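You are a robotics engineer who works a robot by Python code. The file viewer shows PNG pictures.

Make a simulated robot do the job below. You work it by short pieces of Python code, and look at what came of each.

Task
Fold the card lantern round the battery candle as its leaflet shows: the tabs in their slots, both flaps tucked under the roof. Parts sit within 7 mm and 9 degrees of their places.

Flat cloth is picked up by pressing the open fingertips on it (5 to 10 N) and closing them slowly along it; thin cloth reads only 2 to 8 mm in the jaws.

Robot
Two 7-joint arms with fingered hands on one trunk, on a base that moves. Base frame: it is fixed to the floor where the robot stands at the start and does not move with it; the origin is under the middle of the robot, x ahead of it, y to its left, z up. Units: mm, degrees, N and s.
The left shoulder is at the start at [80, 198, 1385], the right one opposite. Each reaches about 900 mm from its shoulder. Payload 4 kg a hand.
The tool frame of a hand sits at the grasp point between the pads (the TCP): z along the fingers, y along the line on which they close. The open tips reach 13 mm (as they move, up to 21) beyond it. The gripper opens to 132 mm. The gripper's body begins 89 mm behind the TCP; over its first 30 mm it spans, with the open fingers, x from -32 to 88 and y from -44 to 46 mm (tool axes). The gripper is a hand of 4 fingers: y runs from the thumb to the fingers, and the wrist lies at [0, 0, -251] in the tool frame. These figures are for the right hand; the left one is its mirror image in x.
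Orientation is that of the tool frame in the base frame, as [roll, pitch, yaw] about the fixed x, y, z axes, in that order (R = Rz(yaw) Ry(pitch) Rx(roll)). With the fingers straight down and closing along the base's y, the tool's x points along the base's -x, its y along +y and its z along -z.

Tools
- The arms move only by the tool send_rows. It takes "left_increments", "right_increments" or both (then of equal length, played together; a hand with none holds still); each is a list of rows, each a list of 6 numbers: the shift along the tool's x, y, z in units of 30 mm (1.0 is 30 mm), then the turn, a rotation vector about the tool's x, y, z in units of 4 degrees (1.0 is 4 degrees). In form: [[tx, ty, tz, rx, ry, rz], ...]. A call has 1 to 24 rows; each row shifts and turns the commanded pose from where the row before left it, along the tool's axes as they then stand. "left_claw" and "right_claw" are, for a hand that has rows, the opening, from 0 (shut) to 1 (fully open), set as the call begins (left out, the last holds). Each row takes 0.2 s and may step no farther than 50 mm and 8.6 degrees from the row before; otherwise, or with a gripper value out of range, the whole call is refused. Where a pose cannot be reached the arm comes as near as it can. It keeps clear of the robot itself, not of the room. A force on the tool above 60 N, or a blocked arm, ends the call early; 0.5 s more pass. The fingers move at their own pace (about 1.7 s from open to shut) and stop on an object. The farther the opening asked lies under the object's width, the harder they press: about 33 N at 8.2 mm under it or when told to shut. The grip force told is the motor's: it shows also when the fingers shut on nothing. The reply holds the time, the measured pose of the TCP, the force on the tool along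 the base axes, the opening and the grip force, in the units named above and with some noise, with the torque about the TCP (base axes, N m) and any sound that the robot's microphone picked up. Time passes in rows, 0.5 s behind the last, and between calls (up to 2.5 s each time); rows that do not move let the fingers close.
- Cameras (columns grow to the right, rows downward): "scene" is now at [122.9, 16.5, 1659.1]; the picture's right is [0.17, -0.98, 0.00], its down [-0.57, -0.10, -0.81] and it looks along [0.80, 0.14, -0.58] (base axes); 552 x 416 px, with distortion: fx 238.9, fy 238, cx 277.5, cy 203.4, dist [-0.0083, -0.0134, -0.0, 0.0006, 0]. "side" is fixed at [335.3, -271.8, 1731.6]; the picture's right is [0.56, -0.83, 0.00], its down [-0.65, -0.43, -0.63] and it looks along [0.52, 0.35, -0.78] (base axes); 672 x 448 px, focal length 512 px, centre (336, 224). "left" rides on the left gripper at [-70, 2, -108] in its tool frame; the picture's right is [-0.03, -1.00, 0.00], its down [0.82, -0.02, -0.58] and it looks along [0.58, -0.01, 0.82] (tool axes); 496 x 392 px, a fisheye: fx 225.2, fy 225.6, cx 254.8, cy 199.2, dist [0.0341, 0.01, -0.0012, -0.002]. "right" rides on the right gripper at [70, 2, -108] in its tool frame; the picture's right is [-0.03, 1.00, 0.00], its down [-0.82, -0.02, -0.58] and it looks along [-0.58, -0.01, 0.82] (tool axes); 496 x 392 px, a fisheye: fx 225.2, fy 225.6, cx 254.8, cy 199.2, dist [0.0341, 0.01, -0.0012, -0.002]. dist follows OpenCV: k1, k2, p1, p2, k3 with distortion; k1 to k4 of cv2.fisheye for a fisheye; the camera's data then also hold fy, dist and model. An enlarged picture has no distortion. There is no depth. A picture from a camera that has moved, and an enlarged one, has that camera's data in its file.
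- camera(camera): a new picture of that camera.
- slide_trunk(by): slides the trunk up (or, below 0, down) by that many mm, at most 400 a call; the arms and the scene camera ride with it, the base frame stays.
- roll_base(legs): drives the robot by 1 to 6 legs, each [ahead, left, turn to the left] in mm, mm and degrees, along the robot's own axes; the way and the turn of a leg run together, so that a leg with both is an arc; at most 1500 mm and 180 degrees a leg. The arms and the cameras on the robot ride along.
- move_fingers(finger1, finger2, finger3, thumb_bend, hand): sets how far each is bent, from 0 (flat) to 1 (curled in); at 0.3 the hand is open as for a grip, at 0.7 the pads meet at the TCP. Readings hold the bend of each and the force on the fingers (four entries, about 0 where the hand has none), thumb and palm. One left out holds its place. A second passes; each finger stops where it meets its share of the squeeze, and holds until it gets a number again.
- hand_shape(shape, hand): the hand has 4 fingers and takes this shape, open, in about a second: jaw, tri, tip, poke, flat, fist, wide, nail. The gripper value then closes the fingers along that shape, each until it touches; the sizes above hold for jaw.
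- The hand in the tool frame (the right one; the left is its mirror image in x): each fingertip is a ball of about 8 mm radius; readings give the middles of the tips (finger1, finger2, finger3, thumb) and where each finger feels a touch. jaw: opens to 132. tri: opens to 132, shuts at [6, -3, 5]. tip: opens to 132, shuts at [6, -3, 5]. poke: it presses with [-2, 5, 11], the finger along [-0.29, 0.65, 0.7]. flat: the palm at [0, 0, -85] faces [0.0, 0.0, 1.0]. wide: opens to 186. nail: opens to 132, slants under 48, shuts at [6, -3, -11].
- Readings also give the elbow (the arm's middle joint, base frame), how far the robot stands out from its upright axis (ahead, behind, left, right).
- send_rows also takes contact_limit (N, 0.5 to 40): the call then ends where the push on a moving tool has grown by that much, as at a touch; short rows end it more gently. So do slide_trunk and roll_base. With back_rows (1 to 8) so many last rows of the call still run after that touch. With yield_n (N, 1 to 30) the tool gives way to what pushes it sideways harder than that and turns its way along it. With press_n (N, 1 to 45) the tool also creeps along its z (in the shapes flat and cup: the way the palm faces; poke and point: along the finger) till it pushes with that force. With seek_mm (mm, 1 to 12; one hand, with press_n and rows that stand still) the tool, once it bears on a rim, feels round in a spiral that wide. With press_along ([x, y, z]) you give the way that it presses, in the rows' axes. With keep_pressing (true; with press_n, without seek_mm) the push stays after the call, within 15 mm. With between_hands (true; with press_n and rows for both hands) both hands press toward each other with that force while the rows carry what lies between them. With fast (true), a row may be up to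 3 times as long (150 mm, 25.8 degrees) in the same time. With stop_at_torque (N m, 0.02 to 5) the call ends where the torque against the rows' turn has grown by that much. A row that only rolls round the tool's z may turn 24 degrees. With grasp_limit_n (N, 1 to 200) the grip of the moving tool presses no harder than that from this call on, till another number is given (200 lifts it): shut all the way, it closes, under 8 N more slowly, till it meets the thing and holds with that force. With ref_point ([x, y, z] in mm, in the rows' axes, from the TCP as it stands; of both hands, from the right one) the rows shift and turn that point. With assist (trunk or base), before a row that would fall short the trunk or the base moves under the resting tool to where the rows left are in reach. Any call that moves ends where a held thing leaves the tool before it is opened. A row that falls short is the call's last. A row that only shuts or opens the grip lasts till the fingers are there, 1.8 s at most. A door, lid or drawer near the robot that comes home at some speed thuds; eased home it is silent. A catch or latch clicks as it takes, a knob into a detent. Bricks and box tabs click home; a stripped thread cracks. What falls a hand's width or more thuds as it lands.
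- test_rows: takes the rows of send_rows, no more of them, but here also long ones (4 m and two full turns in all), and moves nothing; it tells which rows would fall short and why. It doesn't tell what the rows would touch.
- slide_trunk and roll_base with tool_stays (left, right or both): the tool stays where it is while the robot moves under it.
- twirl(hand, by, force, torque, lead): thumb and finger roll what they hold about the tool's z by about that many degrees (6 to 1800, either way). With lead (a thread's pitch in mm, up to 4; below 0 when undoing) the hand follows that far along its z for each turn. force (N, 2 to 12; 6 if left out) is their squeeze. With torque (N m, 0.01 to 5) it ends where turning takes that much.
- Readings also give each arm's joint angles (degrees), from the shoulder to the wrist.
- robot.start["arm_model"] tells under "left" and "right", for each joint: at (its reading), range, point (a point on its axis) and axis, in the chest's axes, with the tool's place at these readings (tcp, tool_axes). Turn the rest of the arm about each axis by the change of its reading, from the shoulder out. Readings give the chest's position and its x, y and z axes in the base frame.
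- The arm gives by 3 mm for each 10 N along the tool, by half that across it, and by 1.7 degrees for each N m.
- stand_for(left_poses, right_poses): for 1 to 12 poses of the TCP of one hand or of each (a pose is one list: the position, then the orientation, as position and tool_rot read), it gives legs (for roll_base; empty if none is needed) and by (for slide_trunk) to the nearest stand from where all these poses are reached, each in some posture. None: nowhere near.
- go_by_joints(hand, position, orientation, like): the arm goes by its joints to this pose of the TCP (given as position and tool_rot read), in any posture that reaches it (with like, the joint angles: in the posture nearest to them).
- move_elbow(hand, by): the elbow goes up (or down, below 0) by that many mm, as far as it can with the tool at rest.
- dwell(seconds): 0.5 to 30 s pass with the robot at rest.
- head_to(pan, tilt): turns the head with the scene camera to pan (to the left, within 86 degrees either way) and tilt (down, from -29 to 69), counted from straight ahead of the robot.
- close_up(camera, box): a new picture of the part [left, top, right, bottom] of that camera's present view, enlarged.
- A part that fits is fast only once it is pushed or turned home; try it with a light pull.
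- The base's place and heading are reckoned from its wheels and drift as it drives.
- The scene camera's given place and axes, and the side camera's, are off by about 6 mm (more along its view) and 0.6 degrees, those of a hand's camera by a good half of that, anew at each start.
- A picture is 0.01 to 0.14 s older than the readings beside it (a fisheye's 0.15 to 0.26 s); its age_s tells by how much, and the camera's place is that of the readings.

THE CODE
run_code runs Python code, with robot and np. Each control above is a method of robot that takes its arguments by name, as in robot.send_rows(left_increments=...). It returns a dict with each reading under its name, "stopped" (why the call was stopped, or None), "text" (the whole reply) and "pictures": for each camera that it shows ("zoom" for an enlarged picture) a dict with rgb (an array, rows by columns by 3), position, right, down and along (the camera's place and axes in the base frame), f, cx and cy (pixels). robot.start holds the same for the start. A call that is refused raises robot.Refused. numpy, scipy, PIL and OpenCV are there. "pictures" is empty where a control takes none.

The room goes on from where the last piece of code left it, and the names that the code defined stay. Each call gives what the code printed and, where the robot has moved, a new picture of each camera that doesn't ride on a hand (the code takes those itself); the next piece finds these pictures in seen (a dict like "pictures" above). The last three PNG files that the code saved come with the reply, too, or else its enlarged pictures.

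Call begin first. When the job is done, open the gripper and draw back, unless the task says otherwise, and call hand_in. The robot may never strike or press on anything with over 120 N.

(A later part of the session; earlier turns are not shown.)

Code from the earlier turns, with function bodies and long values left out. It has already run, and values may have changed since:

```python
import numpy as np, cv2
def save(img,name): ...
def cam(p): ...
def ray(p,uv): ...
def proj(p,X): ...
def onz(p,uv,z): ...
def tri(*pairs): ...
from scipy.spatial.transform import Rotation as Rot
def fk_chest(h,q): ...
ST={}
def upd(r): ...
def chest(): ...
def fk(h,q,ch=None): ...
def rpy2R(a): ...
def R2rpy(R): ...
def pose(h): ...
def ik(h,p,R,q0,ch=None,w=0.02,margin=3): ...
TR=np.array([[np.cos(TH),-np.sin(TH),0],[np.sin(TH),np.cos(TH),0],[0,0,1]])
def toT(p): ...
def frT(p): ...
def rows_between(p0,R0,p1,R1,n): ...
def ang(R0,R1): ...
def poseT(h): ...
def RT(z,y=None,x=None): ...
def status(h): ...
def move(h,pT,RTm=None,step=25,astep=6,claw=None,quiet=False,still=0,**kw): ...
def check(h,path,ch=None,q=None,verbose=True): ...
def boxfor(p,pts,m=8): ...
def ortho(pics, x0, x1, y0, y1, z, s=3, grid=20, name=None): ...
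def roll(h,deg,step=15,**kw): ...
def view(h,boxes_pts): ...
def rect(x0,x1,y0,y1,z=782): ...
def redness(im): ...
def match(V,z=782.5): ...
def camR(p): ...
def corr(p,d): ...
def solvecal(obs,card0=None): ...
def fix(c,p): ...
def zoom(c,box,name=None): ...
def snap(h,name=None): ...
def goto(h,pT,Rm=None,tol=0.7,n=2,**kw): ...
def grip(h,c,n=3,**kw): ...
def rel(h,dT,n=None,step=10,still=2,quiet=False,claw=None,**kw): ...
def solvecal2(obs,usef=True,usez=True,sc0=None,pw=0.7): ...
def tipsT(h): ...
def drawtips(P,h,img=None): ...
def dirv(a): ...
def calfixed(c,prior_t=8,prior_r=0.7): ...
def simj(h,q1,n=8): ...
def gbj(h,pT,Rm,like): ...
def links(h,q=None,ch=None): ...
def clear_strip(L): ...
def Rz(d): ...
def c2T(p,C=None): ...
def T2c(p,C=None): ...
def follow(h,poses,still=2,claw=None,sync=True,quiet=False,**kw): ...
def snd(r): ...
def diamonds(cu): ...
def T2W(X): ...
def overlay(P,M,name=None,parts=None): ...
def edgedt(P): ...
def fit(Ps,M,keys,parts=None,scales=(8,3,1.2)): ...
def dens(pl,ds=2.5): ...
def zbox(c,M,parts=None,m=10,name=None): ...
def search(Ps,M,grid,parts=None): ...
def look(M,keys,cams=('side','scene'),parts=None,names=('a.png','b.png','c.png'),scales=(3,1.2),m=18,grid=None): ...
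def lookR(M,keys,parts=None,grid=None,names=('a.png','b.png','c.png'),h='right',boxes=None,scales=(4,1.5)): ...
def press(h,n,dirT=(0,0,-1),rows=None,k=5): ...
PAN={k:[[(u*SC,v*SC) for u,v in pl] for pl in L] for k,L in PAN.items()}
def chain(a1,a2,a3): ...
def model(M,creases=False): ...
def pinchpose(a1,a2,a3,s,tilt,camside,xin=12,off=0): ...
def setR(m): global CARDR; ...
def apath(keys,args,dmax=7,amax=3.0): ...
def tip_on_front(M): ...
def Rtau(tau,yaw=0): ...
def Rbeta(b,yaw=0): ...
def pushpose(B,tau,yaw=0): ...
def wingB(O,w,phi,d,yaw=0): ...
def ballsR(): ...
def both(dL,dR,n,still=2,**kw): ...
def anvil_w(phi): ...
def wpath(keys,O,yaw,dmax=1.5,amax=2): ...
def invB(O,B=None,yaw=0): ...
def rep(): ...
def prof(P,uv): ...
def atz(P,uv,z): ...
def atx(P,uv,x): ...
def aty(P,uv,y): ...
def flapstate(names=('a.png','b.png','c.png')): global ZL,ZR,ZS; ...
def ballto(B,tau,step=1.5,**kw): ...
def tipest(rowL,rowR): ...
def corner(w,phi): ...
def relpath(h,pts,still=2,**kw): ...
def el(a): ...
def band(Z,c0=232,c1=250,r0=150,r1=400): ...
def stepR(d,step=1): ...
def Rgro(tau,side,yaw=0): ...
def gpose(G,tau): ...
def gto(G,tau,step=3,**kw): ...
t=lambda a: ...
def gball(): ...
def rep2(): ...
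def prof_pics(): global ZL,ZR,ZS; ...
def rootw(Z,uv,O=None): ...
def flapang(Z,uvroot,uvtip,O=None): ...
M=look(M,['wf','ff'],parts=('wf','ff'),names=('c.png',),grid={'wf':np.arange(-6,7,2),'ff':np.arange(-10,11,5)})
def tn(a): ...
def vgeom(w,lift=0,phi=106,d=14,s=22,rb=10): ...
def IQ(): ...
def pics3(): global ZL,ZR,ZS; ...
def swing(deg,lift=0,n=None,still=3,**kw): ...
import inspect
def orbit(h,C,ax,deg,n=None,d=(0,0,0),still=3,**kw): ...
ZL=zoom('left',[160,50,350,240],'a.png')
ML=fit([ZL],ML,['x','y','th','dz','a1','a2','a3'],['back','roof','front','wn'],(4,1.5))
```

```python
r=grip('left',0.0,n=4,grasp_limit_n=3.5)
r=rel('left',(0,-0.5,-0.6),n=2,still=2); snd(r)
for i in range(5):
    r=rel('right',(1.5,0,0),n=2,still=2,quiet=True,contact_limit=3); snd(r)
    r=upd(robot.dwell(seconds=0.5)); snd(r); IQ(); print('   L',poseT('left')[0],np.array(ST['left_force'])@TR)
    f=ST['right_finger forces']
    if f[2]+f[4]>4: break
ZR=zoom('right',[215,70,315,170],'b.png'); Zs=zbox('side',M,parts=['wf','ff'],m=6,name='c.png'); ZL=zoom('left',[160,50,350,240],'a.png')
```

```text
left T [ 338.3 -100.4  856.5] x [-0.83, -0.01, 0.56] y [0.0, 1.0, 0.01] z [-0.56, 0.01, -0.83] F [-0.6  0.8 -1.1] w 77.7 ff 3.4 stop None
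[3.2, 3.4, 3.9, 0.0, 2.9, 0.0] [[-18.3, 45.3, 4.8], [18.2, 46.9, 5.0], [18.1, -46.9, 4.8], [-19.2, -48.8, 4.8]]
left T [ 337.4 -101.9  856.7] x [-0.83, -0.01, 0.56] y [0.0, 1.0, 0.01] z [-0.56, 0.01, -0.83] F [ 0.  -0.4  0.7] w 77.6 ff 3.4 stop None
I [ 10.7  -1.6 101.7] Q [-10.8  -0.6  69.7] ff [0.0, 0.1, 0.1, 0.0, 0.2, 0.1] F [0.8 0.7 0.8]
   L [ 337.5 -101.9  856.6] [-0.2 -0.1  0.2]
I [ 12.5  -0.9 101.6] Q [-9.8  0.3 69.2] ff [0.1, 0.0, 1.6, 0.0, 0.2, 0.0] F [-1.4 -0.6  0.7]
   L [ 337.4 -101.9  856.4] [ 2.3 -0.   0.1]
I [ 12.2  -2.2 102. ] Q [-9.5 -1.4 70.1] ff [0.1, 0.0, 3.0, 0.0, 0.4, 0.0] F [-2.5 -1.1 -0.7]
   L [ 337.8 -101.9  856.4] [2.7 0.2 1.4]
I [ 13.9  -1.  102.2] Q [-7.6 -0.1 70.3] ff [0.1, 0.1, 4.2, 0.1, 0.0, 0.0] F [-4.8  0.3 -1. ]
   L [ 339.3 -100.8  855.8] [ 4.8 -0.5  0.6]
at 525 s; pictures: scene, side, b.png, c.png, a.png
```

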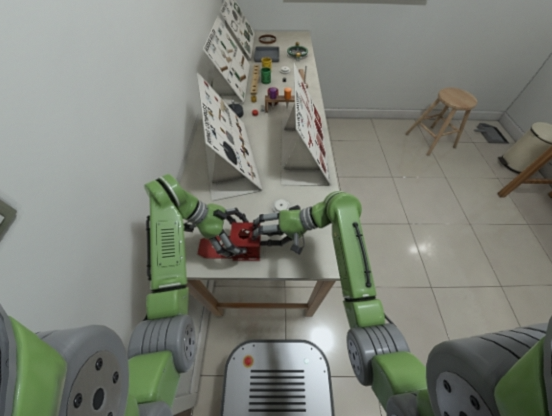

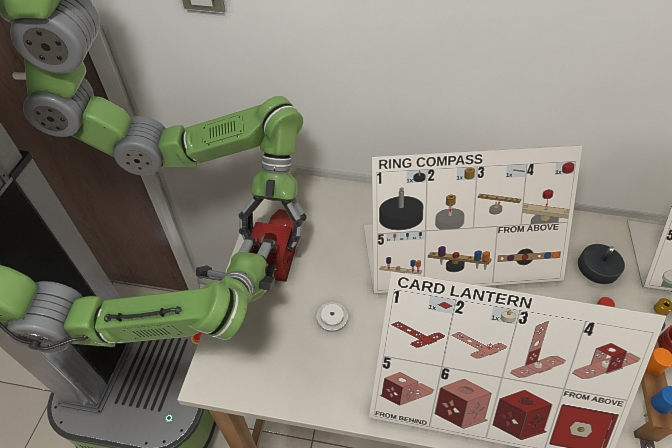

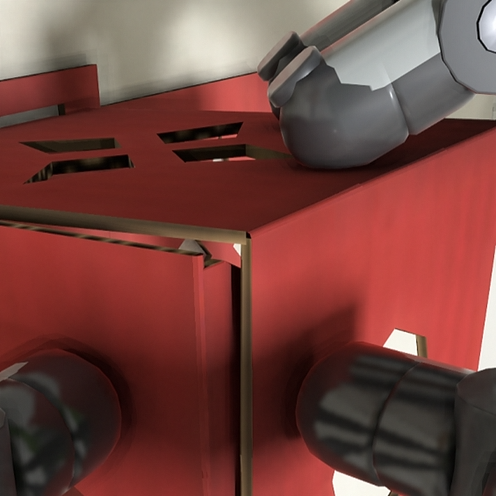

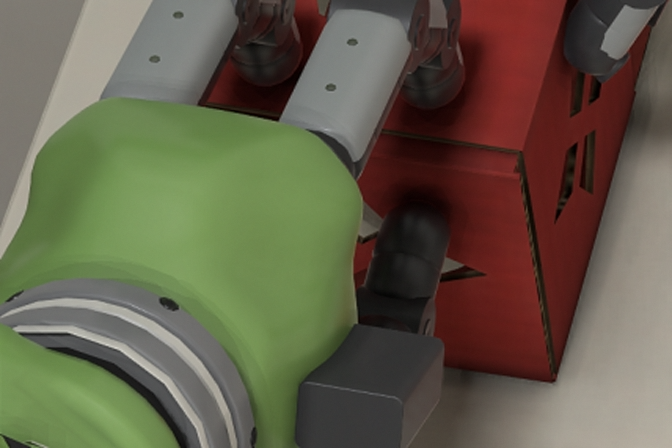

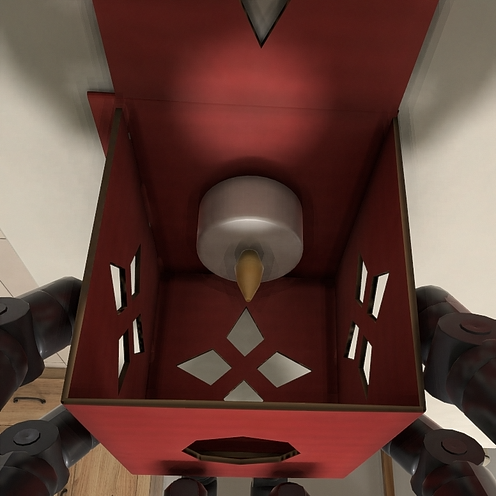

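```python
r=rel('right',(1.2,0,0),n=2,still=2,quiet=True,contact_limit=3); snd(r)
r=upd(robot.dwell(seconds=0.5)); snd(r); IQ(); print('   L',poseT('left')[0],np.array(ST['left_force'])@TR)
Zs=zbox('side',M,parts=['wf','ff'],m=6,name='a.png')
r=rel('right',(-12,0,1),n=8,still=3,quiet=True); snd(r)
r=upd(robot.dwell(seconds=2)); snd(r); IQ(); print('   L',poseT('left')[0],np.array(ST['left_force'])@TR)
ZR=zoom('right',[190,60,330,200],'b.png'); Zs=zbox('side',M,parts=['wf','ff'],m=6,name='c.png')
```

```text
I [ 17.4  -0.4 102.1] Q [-4.2 -0.  70.5] ff [0.0, 0.1, 3.0, 0.0, 0.5, 0.0] F [-2.6  0.3 -0.4]
   L [ 339.2 -100.8  855.8] [ 3.7 -1.1  0.4]
I [  6.2  -1.7 102.7] Q [-14.9  -0.5  70.7] ff [0.0, 0.0, 0.0, 0.0, 0.1, 0.0] F [-0.1 -0.   0.3]
   L [ 337.7 -100.6  856.7] [-0.   0.4  1.4]
at 531 s; pictures: scene, side, a.png, b.png, c.png
```

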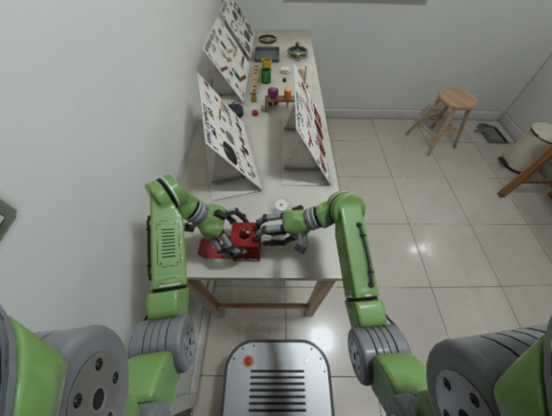

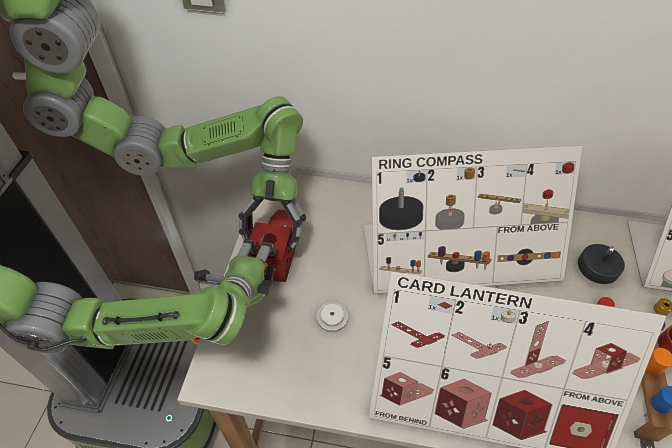

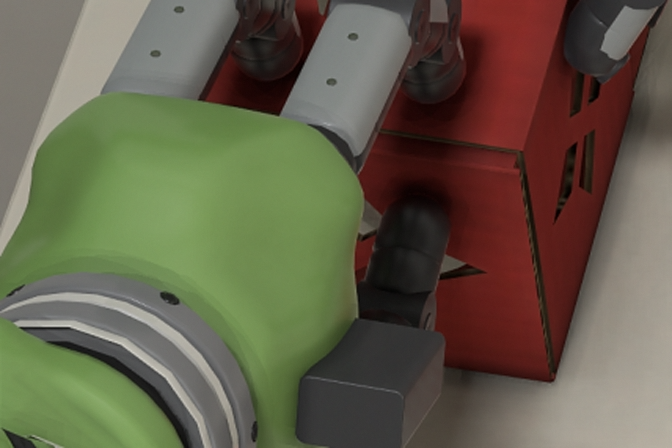

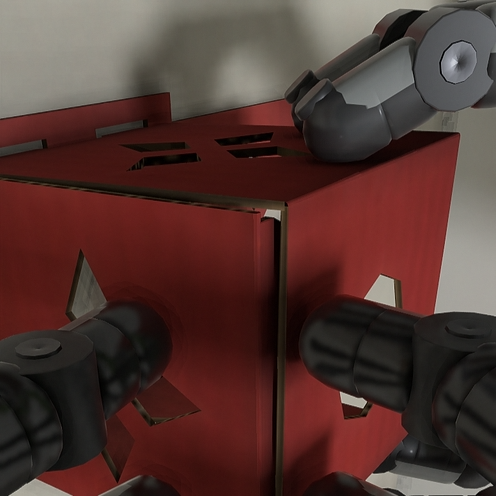

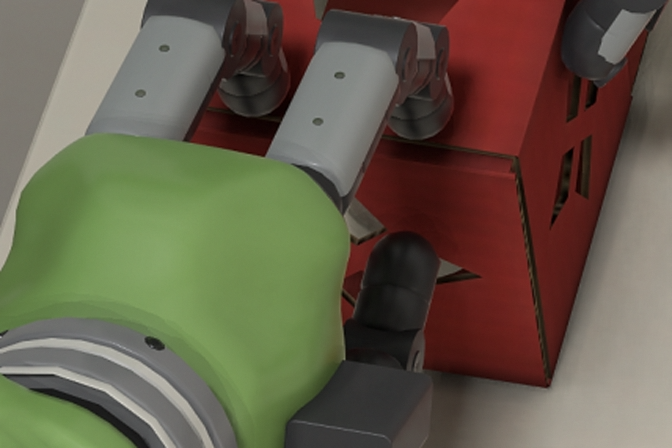

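```python
r=rel('right',(-40,0,15),step=10,still=0,quiet=True); snd(r)
r=move('right',(110,-100,900),still=2); snd(r)
r=grip('left',0.72,n=4); snd(r)
r=grip('left',0.85,n=3); snd(r)
r=upd(robot.dwell(seconds=1)); snd(r)
M.update(wf=89,ff=92,x=319,y=-102,a1=90.5,a2=89.5,a3=90.5)
M=look(M,['x','y','th','a1','a2','a3','wf'],parts=['back','roof','front','wf','base'],m=25)
ZL=zoom('left',[160,50,350,240],'c.png'); print(ST['left_joint angles'])
```

```text
>> heard: click, click
right T [ 111.4 -103.4  898. ] x [0.02, 1.0, 0.01] y [0.56, -0.02, 0.83] z [0.83, -0.01, -0.56] F [ 0.1  0.  -1.2] w 21.1 ff 0.1 stop None
left T [ 337.4 -100.7  856.4] x [-0.82, -0.01, 0.57] y [0.0, 1.0, 0.01] z [-0.57, 0.01, -0.82] F [-0.4  0.4  0.6] w 93.7 ff 0.2 stop None
[0.0, 0.0, 0.1, 0.1, 0.0, 0.0] [[-17.6, 54.6, 4.9], [18.3, 55.2, 6.6], [18.0, -55.8, 5.2], [-18.8, -56.0, 4.8]]
  >> heard: click, click
left T [ 337.4 -100.7  856.4] x [-0.82, -0.01, 0.57] y [0.0, 1.0, 0.01] z [-0.57, 0.01, -0.82] F [-1.   1.3  0.1] w 111.3 ff 0.0 stop None
[0.0, 0.1, 0.0, 0.0, 0.1, 0.0] [[-18.1, 63.0, 5.9], [18.2, 64.0, 6.1], [18.3, -64.0, 4.9], [-18.2, -64.2, 4.7]]
{'x': 319.4, 'y': -104.5, 'th': 180.2, 'a1': 88.9, 'a2': 71.7, 'a3': 91.0, 'wf': 89.8} inl 0.33
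[9.1, -21.2, 59.0, 74.7, 155.0, 150.8, -56.0]
at 538 s; pictures: scene, side, a.png, b.png, c.png
```

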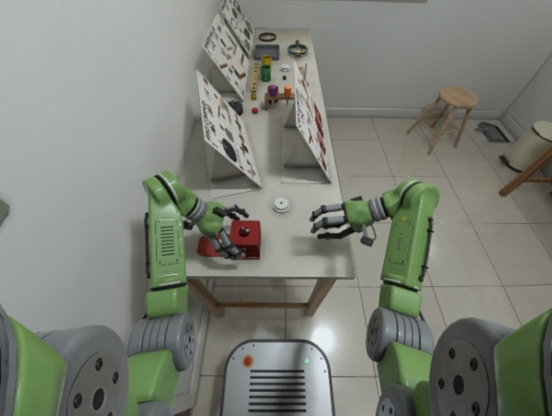

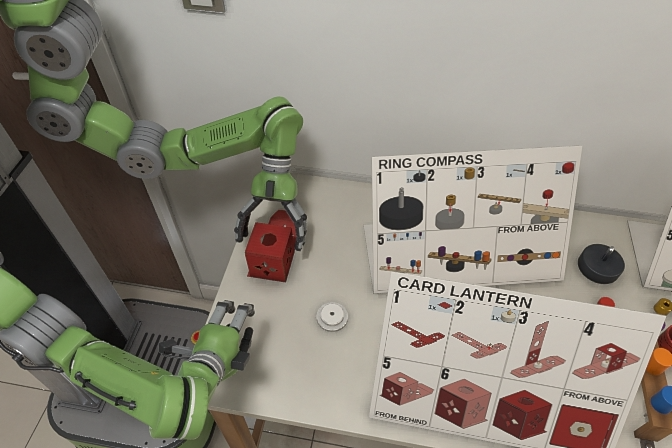

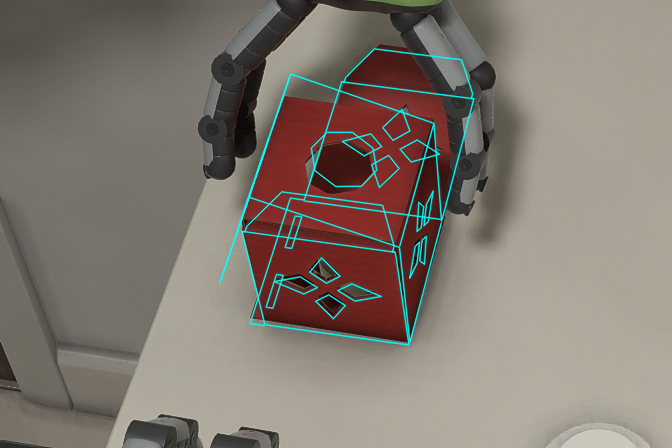

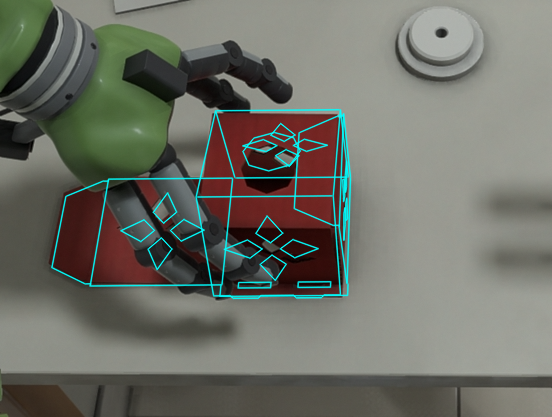

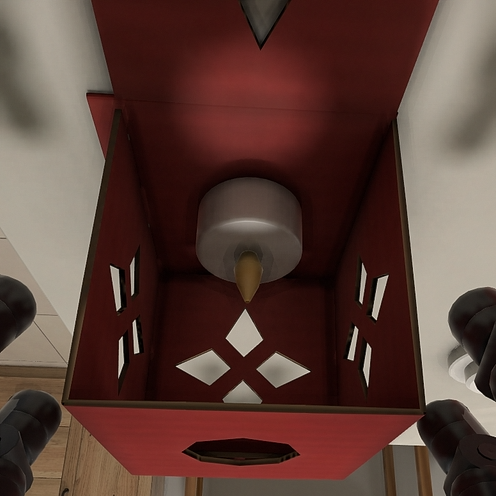

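```python
M.update(wf=89.5,ff=92,x=319,y=-103,th=179.5,a1=90,a2=90,a3=90)
p,R=poseT('left')
r=move('left',p-70*R[:,2]+np.array([0,0,10]),still=1); snd(r)
for i in range(3):
    r=upd(robot.dwell(seconds=3)); snd(r); print(i,r['text'][-200:] if i==0 else '')
M=look(M,['x','y','th','wf'],parts=['back','roof','front','wf','base'],m=12)
ZS=zoom('scene',[225,235,270,270],'c.png')
```

```text
left T [ 376.2 -102.4  923.3] x [-0.82, -0.01, 0.57] y [0.0, 1.0, 0.01] z [-0.57, 0.01, -0.82] F [-0.3  0.3  0. ] w 111.3 ff 0.2 stop None
0 6.2]
stands out: [520.0, 275.0, 356.0, 382.0]
chest position: [521.1, 577.0, 1246.8]
chest axes: [[0.4087, -0.9127, -0.0017], [0.9127, 0.4087, 0.0], [0.0006, -0.0015, 1.0]]
head pan, tilt: [0.1, 55.1]
1 
2 
{'x': 321.8, 'y': -103.7, 'th': 180.2, 'wf': 85.8} inl 0.26
at 549 s; pictures: scene, side, a.png, b.png, c.png
```

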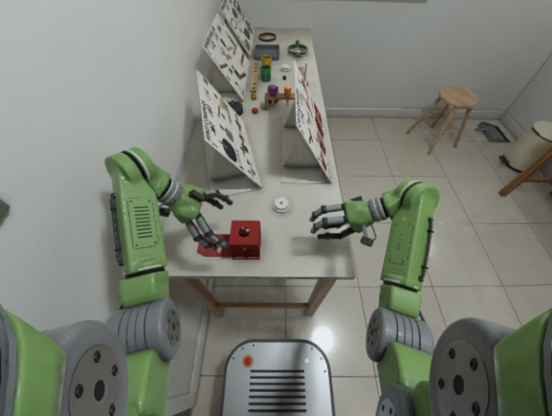

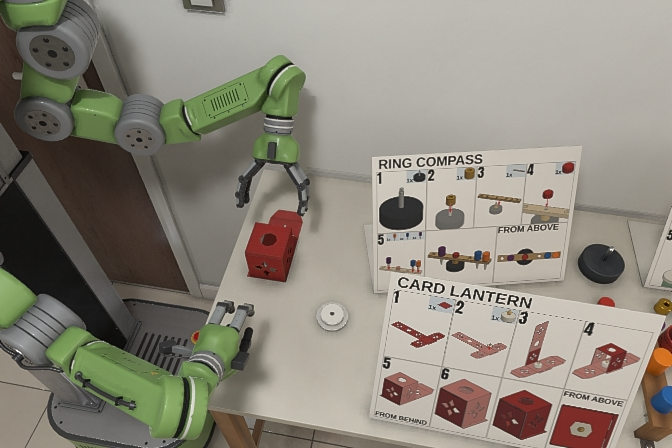

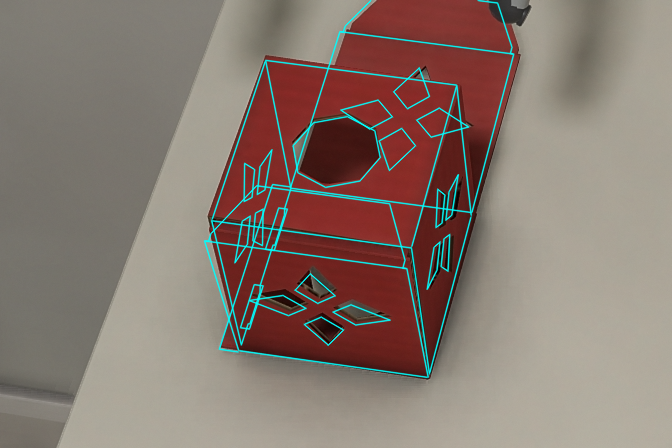

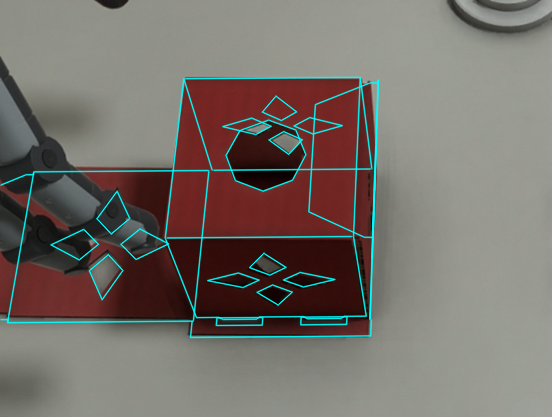

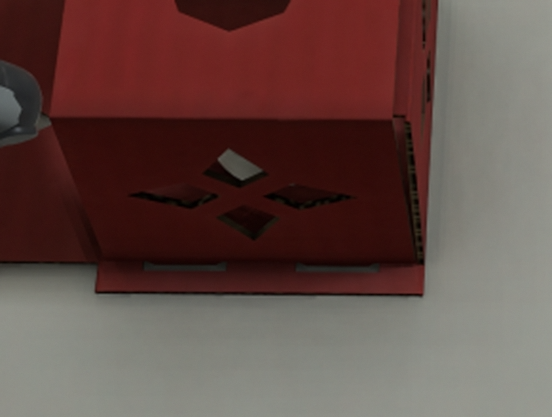

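```python
M.update(wf=89,x=320,y=-103.5,th=179.8)
r=move('left',(330,-100,945),Rbeta(0),still=1); snd(r); print(ST['left_joint angles'])
r=roll('left',-180); snd(r)
```

```text
left T [ 349.4 -101.9  935.4] x [-0.97, -0.01, 0.24] y [-0.01, 1.0, -0.0] z [-0.24, -0.01, -0.97] F [-0.5  0.   0.3] w 111.3 ff 0.0 stop None
  >> left hand out of reach, approached as far as the arm can: row 4 (row 4: joint 3, 6 at its end (1 is at the shoulder); short by 4.0 mm and 2.0 degrees)
[-2.0, -32.8, 95.8, 56.3, 122.8, 162.3, -62.9]
left T [ 348.8 -102.2  935.2] x [0.97, 0.01, -0.24] y [0.01, -1.0, -0.0] z [-0.24, -0.0, -0.97] F [ 0.1 -0.4  0.6] w 111.3 ff 0.1 stop None
[-2.1, -31.8, 94.4, 57.3, 120.3, 165.1, 114.9]
at 553 s; pictures: scene, side
```

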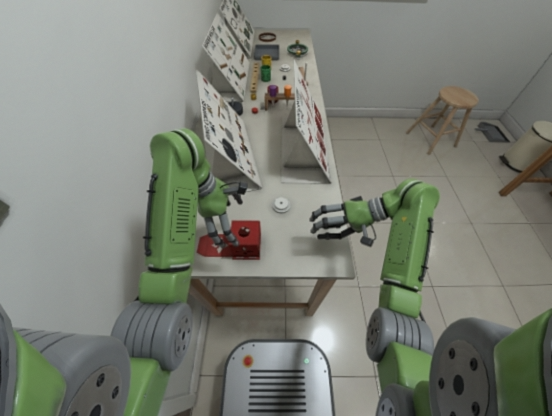

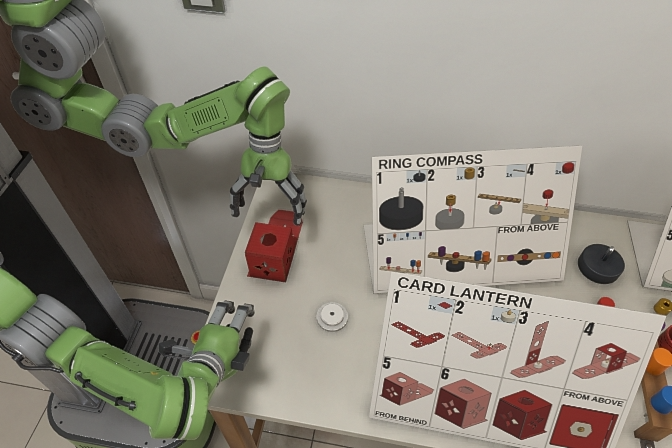

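```python
Rv=RT([0,0,-1],x=[1,0,0])
r=move('left',(338,-103,900),Rz(0)@RT([-0.12,0,-1],x=[1,0,0]),step=10,astep=3,still=1); snd(r); print(ST['left_joint angles'])
r=goto('left',(320,-103,885),Rv,step=8,astep=3); snd(r); print(ST['left_joint angles'])
zbox('side',M,m=30,name='a.png'); zbox('scene',M,m=20,name='b.png')
```

```text
left T [ 338.3 -101.6  899.9] x [0.99, -0.01, -0.12] y [-0.01, -1.0, -0.0] z [-0.12, 0.0, -0.99] F [0.3 0.3 0.7] w 111.3 ff 0.1 stop None
[-8.4, -28.7, 85.1, 61.8, 116.9, 160.2, 121.0]
left T [ 319.4 -103.4  884.9] x [1.0, -0.0, 0.01] y [-0.0, -1.0, -0.0] z [0.01, 0.0, -1.0] F [-0.1  0.2 -0.1] w 111.3 ff 0.1 stop None
[-15.9, -25.6, 82.0, 60.1, 110.5, 158.4, 126.6]
at 556 s; pictures: scene, side, a.png, b.png
```

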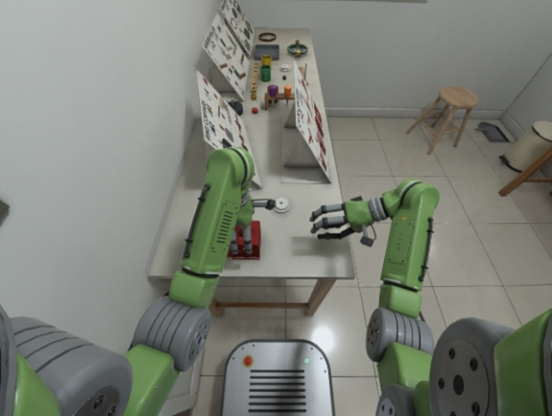

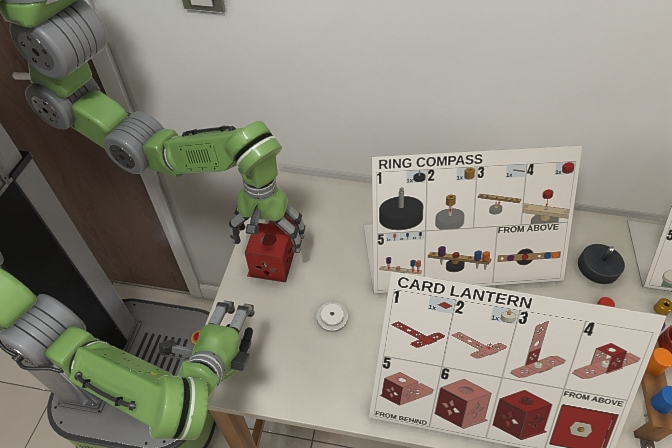

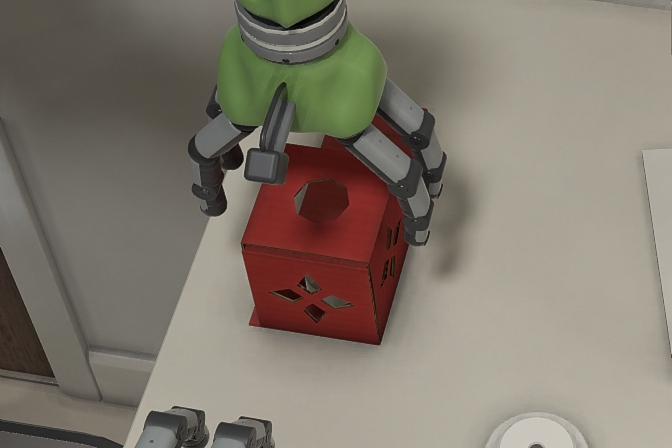

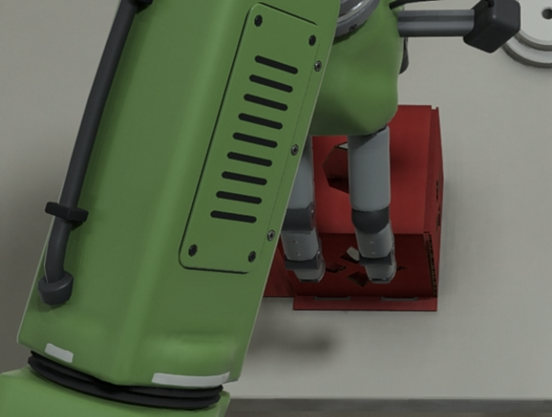

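```python
r=goto('left',(319.5,-102.3,862),Rv,step=6,contact_limit=4); snd(r)
r=grip('left',0.68,n=3,grasp_limit_n=4); snd(r)
r=grip('left',0.0,n=8,grasp_limit_n=4); snd(r)
print(tipsT('left'))
r=rel('left',(0,0,7),n=5,still=3); snd(r)
r=upd(robot.dwell(seconds=1)); snd(r); status('left')
zbox('side',M,m=12,name='a.png'); zbox('scene',M,m=10,name='b.png'); snap('right','c.png')
```

```text
left T [ 317.9 -101.3  863.5] x [1.0, -0.0, -0.0] y [-0.0, -1.0, 0.0] z [-0.0, -0.0, -1.0] F [-0.2 -0.1  0.3] w 111.3 ff 0.0 stop None
left T [ 318.  -101.3  863.4] x [1.0, -0.0, -0.0] y [-0.0, -1.0, 0.0] z [-0.0, -0.0, -1.0] F [0.3 0.5 0. ] w 89.4 ff 0.0 stop None
[0.1, 0.0, 0.0, 0.0, 0.0, 0.0] [[-18.0, 52.8, 5.7], [17.8, 51.5, 6.8], [17.3, -53.6, 5.0], [-19.9, -53.0, 5.0]]
left T [ 318.  -101.3  863.3] x [1.0, -0.0, -0.0] y [-0.0, -1.0, 0.0] z [-0.0, -0.0, -1.0] F [ 0.8 -0.5  0.5] w 79.0 ff 4.5 stop None
[2.4, 2.5, 3.6, 0.1, 1.6, 0.1] [[-18.4, 47.4, 5.3], [18.3, 46.8, 5.0], [17.5, -46.9, 4.5], [-20.0, -47.4, 5.5]]
[[ 299.4 -148.7  858.2]
 [ 336.1 -148.2  858.4]
 [ 335.6  -54.5  858.6]
 [ 298.1  -53.9  857.7]]
left T [ 317.3 -102.   868.4] x [1.0, -0.0, -0.0] y [-0.0, -1.0, 0.0] z [-0.0, -0.0, -1.0] F [0.3 0.3 0. ] w 79.0 ff 3.8 stop None
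left T [ 317.4 -102.1  868.4] x [1.0, -0.0, -0.0] y [-0.0, -1.0, 0.0] z [-0.0, -0.0, -1.0] F [ 0.8 -0.5  0.6] w 79.0 ff 3.8 stop None
at 566 s; pictures: scene, side, a.png, b.png, c.png
```

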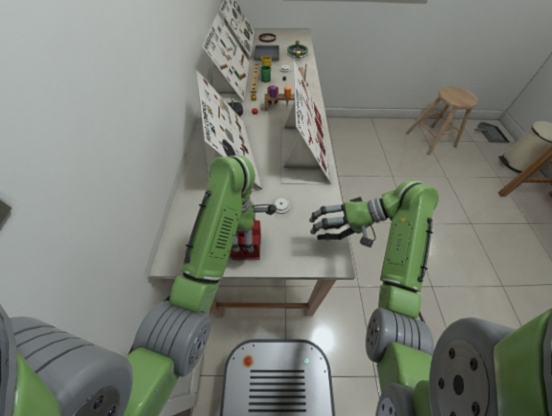

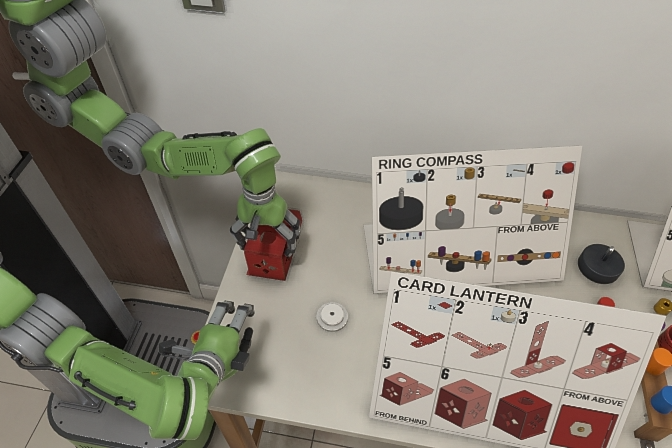

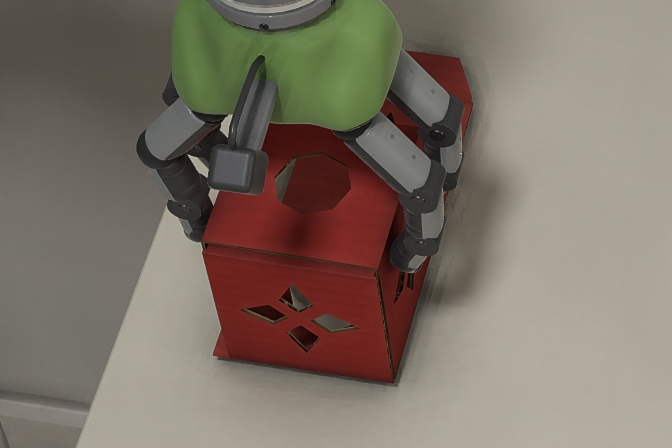

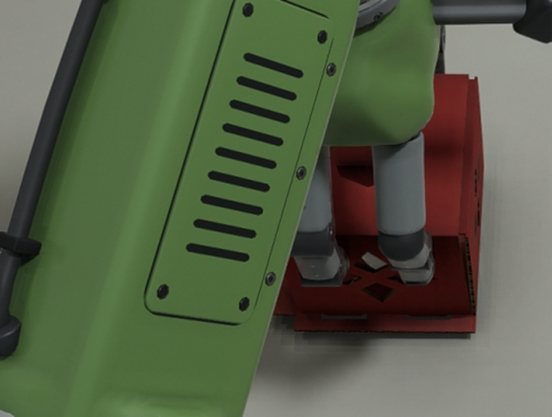

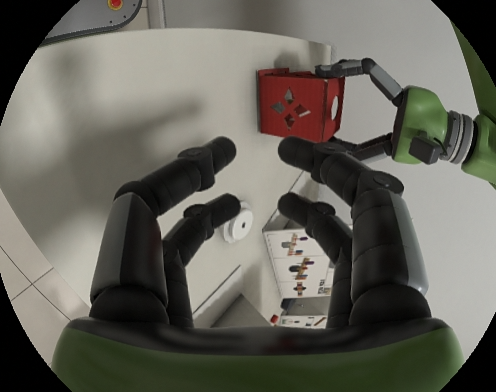

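```python
r=goto('left',(328,-92,872),Rv,step=4); snd(r)
poses=[(np.array([328,-92,872.]),Rz(-a)@Rv) for a in np.linspace(0,90,24)[1:]]
r=follow('left',poses,still=1); print(ST['left_joint angles'])
snap('side','a.png')
```

```text
left T [327.8 -92.9 871.2] x [1.0, -0.0, -0.0] y [-0.0, -1.0, -0.0] z [-0.0, 0.0, -1.0] F [ 0.8 -0.  -0.8] w 79.0 ff 3.8 stop None
left T [327.9 -91.3 872.4] x [-0.0, -1.0, -0.0] y [-1.0, 0.0, -0.0] z [0.0, 0.0, -1.0] F [ 0.7  0.6 -1. ] w 78.8 ff 4.3 stop None
[-15.1, -33.8, 91.3, 55.1, 119.6, 148.2, 44.9]
at 574 s; pictures: scene, side, a.png
```

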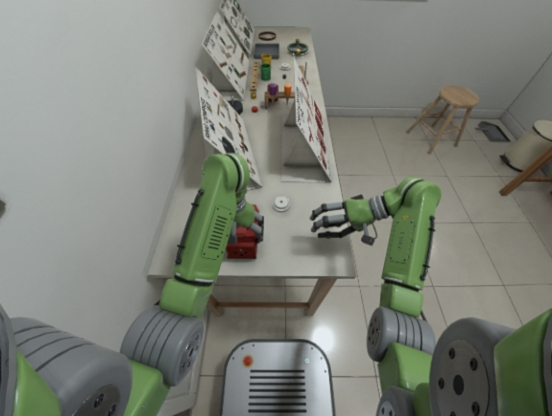

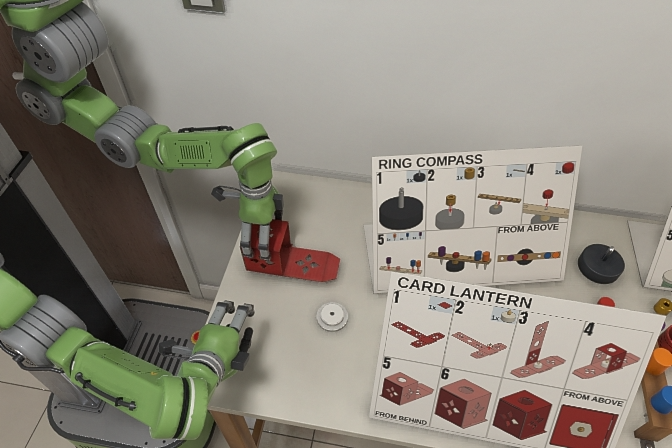

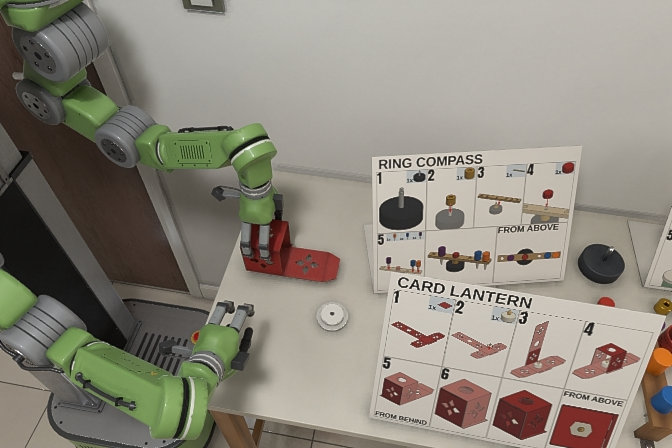

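```python
poses=[(np.array([328,-92,872.]),Rz(-a)@Rv) for a in np.linspace(90,180,24)[1:]]
r=follow('left',poses,still=1); print(ST['left_joint angles'])
r=goto('left',(320,-100,869),Rbeta(0),step=3); snd(r)
r=rel('left',(0,0,-6),n=8,still=2,contact_limit=2); snd(r)
r=upd(robot.dwell(seconds=0.8)); snd(r); status('left')
M.update(x=318,y=-100,th=0,wf=89,ff=92,wn=0,fn=0)
M=look(M,['x','y','th'],parts=['back','roof','front','wn','fn','base'],m=12,grid={'x':np.arange(-6,7,2),'y':np.arange(-6,7,2)})
```

```text
left T [328.1 -92.8 871.1] x [-1.0, -0.01, -0.0] y [-0.01, 1.0, -0.01] z [0.0, -0.01, -1.0] F [-0.   0.1 -0.2] w 78.8 ff 4.3 stop None
[-15.2, -34.9, 94.2, 53.8, 119.4, 148.2, -44.7]
left T [ 320.7 -101.   868.7] x [-1.0, 0.0, -0.01] y [0.0, 1.0, -0.0] z [0.01, -0.0, -1.0] F [-0.2  0.2 -0.2] w 78.8 ff 4.4 stop None
left T [ 320.3 -100.4  863.2] x [-1.0, 0.0, -0.01] y [0.0, 1.0, -0.0] z [0.01, -0.0, -1.0] F [-0.3  0.3  1.1] w 78.8 ff 3.8 stop None
  >> heard: click, click
left T [ 320.3 -100.4  863.2] x [-1.0, 0.0, -0.01] y [0.0, 1.0, -0.0] z [0.01, -0.0, -1.0] F [-0.1 -0.   0.8] w 78.8 ff 3.3 stop None
{'x': 319.8, 'y': -103.2, 'th': -1.2} inl 0.42
at 585 s; pictures: scene, side, a.png, b.png
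```

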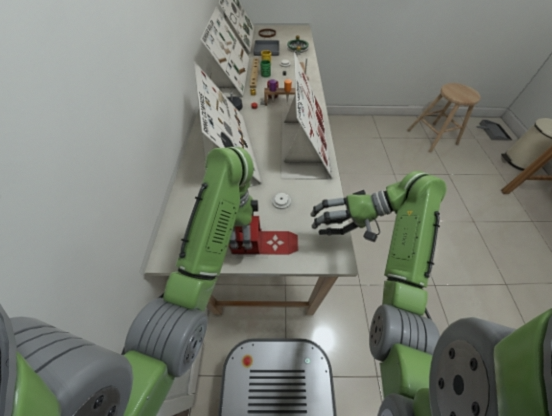

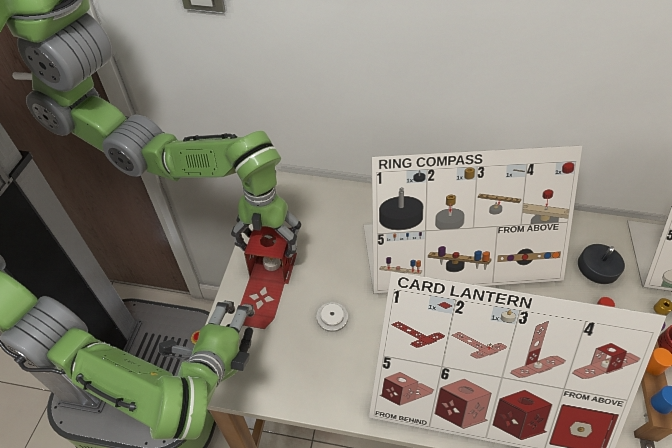

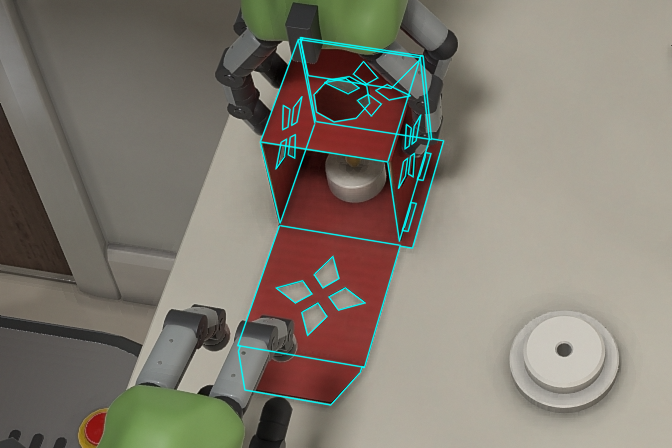

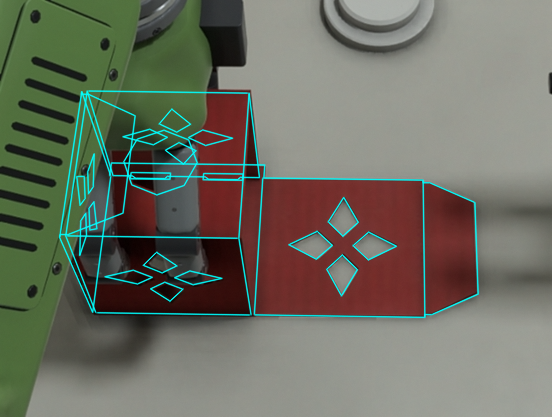

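```python
r=grip('left',0.70,n=3); snd(r)
r=grip('left',0.82,n=3); snd(r)
r=goto('left',(337.5,-100.8,856),Rbeta(35,-1.0),step=5,astep=4,contact_limit=4); snd(r); print(ST['left_joint angles'])
r=grip('left',0.68,n=3,grasp_limit_n=5); snd(r)
r=grip('left',0.0,n=8,grasp_limit_n=5); snd(r)
print(tipsT('left'))
M=look(M,['x','y','th'],parts=['back','roof','front','wn','fn','base'],m=12,names=('a.png','b.png'))
ZR=zbox('right',M,parts=['back','roof','front','base'],m=10,name='c.png')
```

```text
left T [ 320.3 -100.4  863.2] x [-1.0, 0.0, -0.01] y [0.0, 1.0, -0.0] z [0.01, -0.0, -1.0] F [-0.4 -0.1  0.6] w 88.4 ff 0.0 stop None
[0.0, 0.0, 0.0, 0.0, 0.1, 0.0] [[-17.7, 53.0, 5.8], [16.9, 54.2, 5.6], [18.6, -53.7, 4.4], [-18.6, -54.7, 5.2]]
left T [ 320.3 -100.4  863.2] x [-1.0, 0.0, -0.01] y [0.0, 1.0, -0.0] z [0.01, -0.0, -1.0] F [-0.3  0.5  0.1] w 107.4 ff 0.0 stop None
[0.0, 0.0, 0.0, 0.0, 0.0, 0.0] [[-17.6, 62.4, 6.6], [18.2, 61.5, 5.9], [17.8, -61.4, 5.2], [-19.5, -62.0, 5.3]]
left T [338.  -99.7 856.1] x [-0.82, 0.01, 0.57] y [0.02, 1.0, 0.01] z [-0.57, 0.01, -0.82] F [ 0.1 -0.3  0.3] w 107.4 ff 0.1 stop None
[9.1, -27.6, 74.7, 64.5, 156.0, 149.7, -56.7]
left T [338.1 -99.7 856.1] x [-0.82, 0.01, 0.57] y [0.02, 1.0, 0.01] z [-0.57, 0.02, -0.82] F [ 0.3 -0.  -0.4] w 89.5 ff 0.1 stop None
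[0.0, 0.0, 0.0, 0.0, 0.1, 0.0] [[-18.1, 52.1, 4.8], [18.4, 53.1, 6.0], [18.2, -53.1, 4.8], [-19.7, -52.8, 5.0]]
left T [338.1 -99.7 856. ] x [-0.82, 0.01, 0.57] y [0.02, 1.0, 0.01] z [-0.57, 0.02, -0.82] F [ 0.2  0.4 -0.1] w 78.8 ff 5.1 stop None
[3.7, 4.0, 4.6, 0.0, 3.0, 0.1] [[-17.9, 46.9, 5.9], [18.3, 46.2, 5.9], [17.9, -46.8, 4.9], [-19.1, -47.4, 5.1]]
[[ 350.4  -52.9  841.3]
 [ 320.6  -53.2  861.9]
 [ 319.7 -146.2  861.8]
 [ 350.1 -147.2  840.6]]
{'x': 320.0, 'y': -102.0, 'th': -0.8} inl 0.44
at 596 s; pictures: scene, side, a.png, b.png, c.png
```

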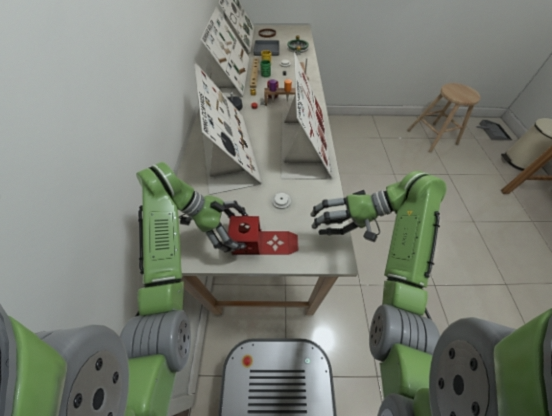

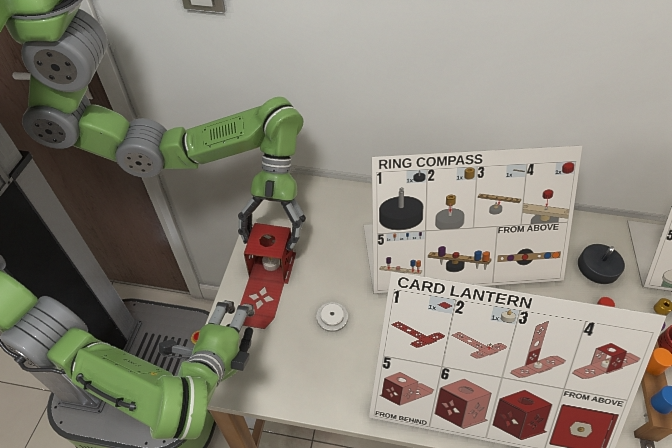

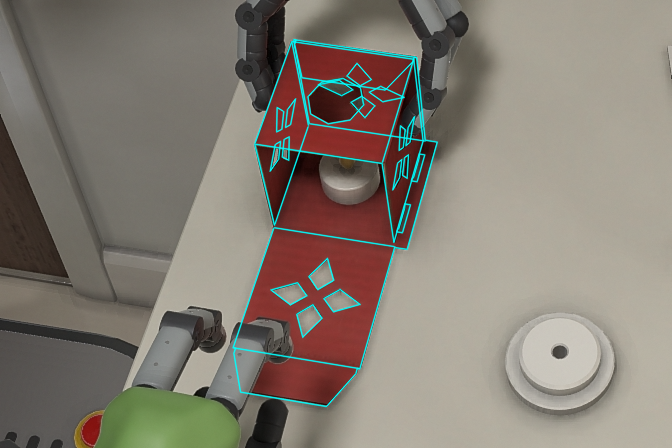

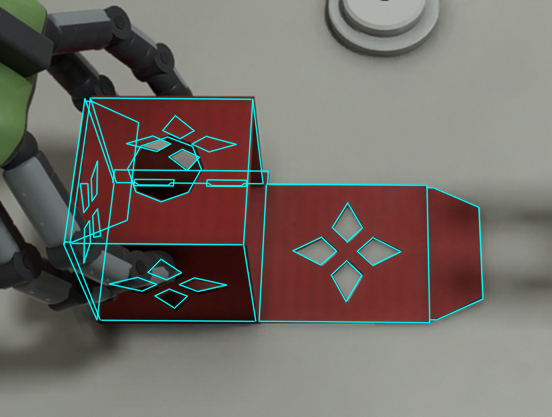

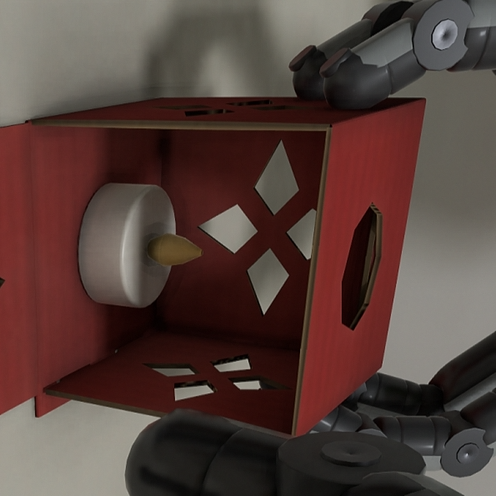

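```python
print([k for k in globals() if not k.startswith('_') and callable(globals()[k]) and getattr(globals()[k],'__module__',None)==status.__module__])
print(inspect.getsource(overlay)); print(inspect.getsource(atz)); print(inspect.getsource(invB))
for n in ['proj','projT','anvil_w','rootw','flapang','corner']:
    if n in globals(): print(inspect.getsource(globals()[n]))
MR=dict(M)
MR=lookR(MR,['x','y','th'],parts=['back','roof','front','wn','base'],names=('a.png',),grid={'x':np.arange(-5,4,1),'y':np.arange(-3,4,1)})
```

```text
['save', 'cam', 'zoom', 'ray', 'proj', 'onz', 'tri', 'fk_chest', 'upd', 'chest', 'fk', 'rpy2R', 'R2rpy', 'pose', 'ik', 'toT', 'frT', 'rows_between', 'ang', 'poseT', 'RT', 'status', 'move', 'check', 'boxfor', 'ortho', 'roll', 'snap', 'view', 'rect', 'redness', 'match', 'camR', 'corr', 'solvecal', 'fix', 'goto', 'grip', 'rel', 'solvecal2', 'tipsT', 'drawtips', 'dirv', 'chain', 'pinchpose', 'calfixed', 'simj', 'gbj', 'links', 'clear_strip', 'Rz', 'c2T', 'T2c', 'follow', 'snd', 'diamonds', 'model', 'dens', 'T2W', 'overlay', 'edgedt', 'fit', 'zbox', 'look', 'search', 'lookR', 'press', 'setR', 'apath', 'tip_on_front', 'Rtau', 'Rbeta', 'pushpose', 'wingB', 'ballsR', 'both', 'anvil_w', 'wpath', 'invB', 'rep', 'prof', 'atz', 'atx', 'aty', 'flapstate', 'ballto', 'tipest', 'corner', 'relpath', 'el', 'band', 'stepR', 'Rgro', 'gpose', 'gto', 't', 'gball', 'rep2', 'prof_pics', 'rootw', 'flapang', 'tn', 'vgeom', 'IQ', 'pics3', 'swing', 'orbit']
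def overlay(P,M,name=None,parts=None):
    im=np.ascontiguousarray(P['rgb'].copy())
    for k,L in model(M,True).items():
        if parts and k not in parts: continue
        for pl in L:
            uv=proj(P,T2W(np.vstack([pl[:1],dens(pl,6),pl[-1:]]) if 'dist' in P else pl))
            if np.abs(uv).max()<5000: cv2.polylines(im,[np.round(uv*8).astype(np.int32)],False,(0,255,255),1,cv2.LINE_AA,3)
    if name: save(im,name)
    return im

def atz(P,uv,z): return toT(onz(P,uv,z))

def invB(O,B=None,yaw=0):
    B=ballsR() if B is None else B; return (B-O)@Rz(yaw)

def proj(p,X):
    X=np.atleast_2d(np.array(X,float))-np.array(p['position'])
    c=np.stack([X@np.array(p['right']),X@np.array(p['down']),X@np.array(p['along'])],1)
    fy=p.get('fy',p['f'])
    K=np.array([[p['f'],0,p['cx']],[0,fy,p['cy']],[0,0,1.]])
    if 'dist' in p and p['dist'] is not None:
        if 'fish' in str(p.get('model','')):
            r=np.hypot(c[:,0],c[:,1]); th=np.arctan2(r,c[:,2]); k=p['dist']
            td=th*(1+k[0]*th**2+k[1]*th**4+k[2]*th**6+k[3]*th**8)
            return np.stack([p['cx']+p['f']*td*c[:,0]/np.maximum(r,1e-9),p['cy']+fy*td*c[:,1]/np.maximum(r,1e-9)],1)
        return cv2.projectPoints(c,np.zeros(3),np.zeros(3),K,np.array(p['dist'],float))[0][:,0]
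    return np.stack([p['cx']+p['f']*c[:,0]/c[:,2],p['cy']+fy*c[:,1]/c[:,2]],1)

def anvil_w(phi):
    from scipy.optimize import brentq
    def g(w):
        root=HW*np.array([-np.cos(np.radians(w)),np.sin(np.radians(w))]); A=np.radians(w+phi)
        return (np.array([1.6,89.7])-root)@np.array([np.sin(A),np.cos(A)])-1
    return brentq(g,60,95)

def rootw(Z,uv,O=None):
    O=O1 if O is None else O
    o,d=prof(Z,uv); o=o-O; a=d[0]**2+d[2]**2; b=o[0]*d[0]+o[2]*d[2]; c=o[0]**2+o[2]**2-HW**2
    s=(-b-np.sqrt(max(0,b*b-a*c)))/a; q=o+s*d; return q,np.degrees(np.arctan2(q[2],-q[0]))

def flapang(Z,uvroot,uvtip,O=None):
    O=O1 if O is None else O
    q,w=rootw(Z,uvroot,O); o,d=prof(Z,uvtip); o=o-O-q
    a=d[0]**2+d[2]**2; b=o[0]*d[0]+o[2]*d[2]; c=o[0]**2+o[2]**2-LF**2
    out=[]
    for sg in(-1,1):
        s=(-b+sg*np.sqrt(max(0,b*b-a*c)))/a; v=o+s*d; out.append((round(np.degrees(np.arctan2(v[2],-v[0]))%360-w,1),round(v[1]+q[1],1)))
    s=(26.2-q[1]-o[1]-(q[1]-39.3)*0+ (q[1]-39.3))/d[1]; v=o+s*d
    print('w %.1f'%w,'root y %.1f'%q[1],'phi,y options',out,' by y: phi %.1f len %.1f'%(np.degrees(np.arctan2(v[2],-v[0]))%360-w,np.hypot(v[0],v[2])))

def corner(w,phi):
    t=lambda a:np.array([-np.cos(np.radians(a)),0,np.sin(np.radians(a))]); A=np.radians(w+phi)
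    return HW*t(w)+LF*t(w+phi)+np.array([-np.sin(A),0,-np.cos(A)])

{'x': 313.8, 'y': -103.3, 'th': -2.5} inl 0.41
at 596 s; pictures: a.png
```

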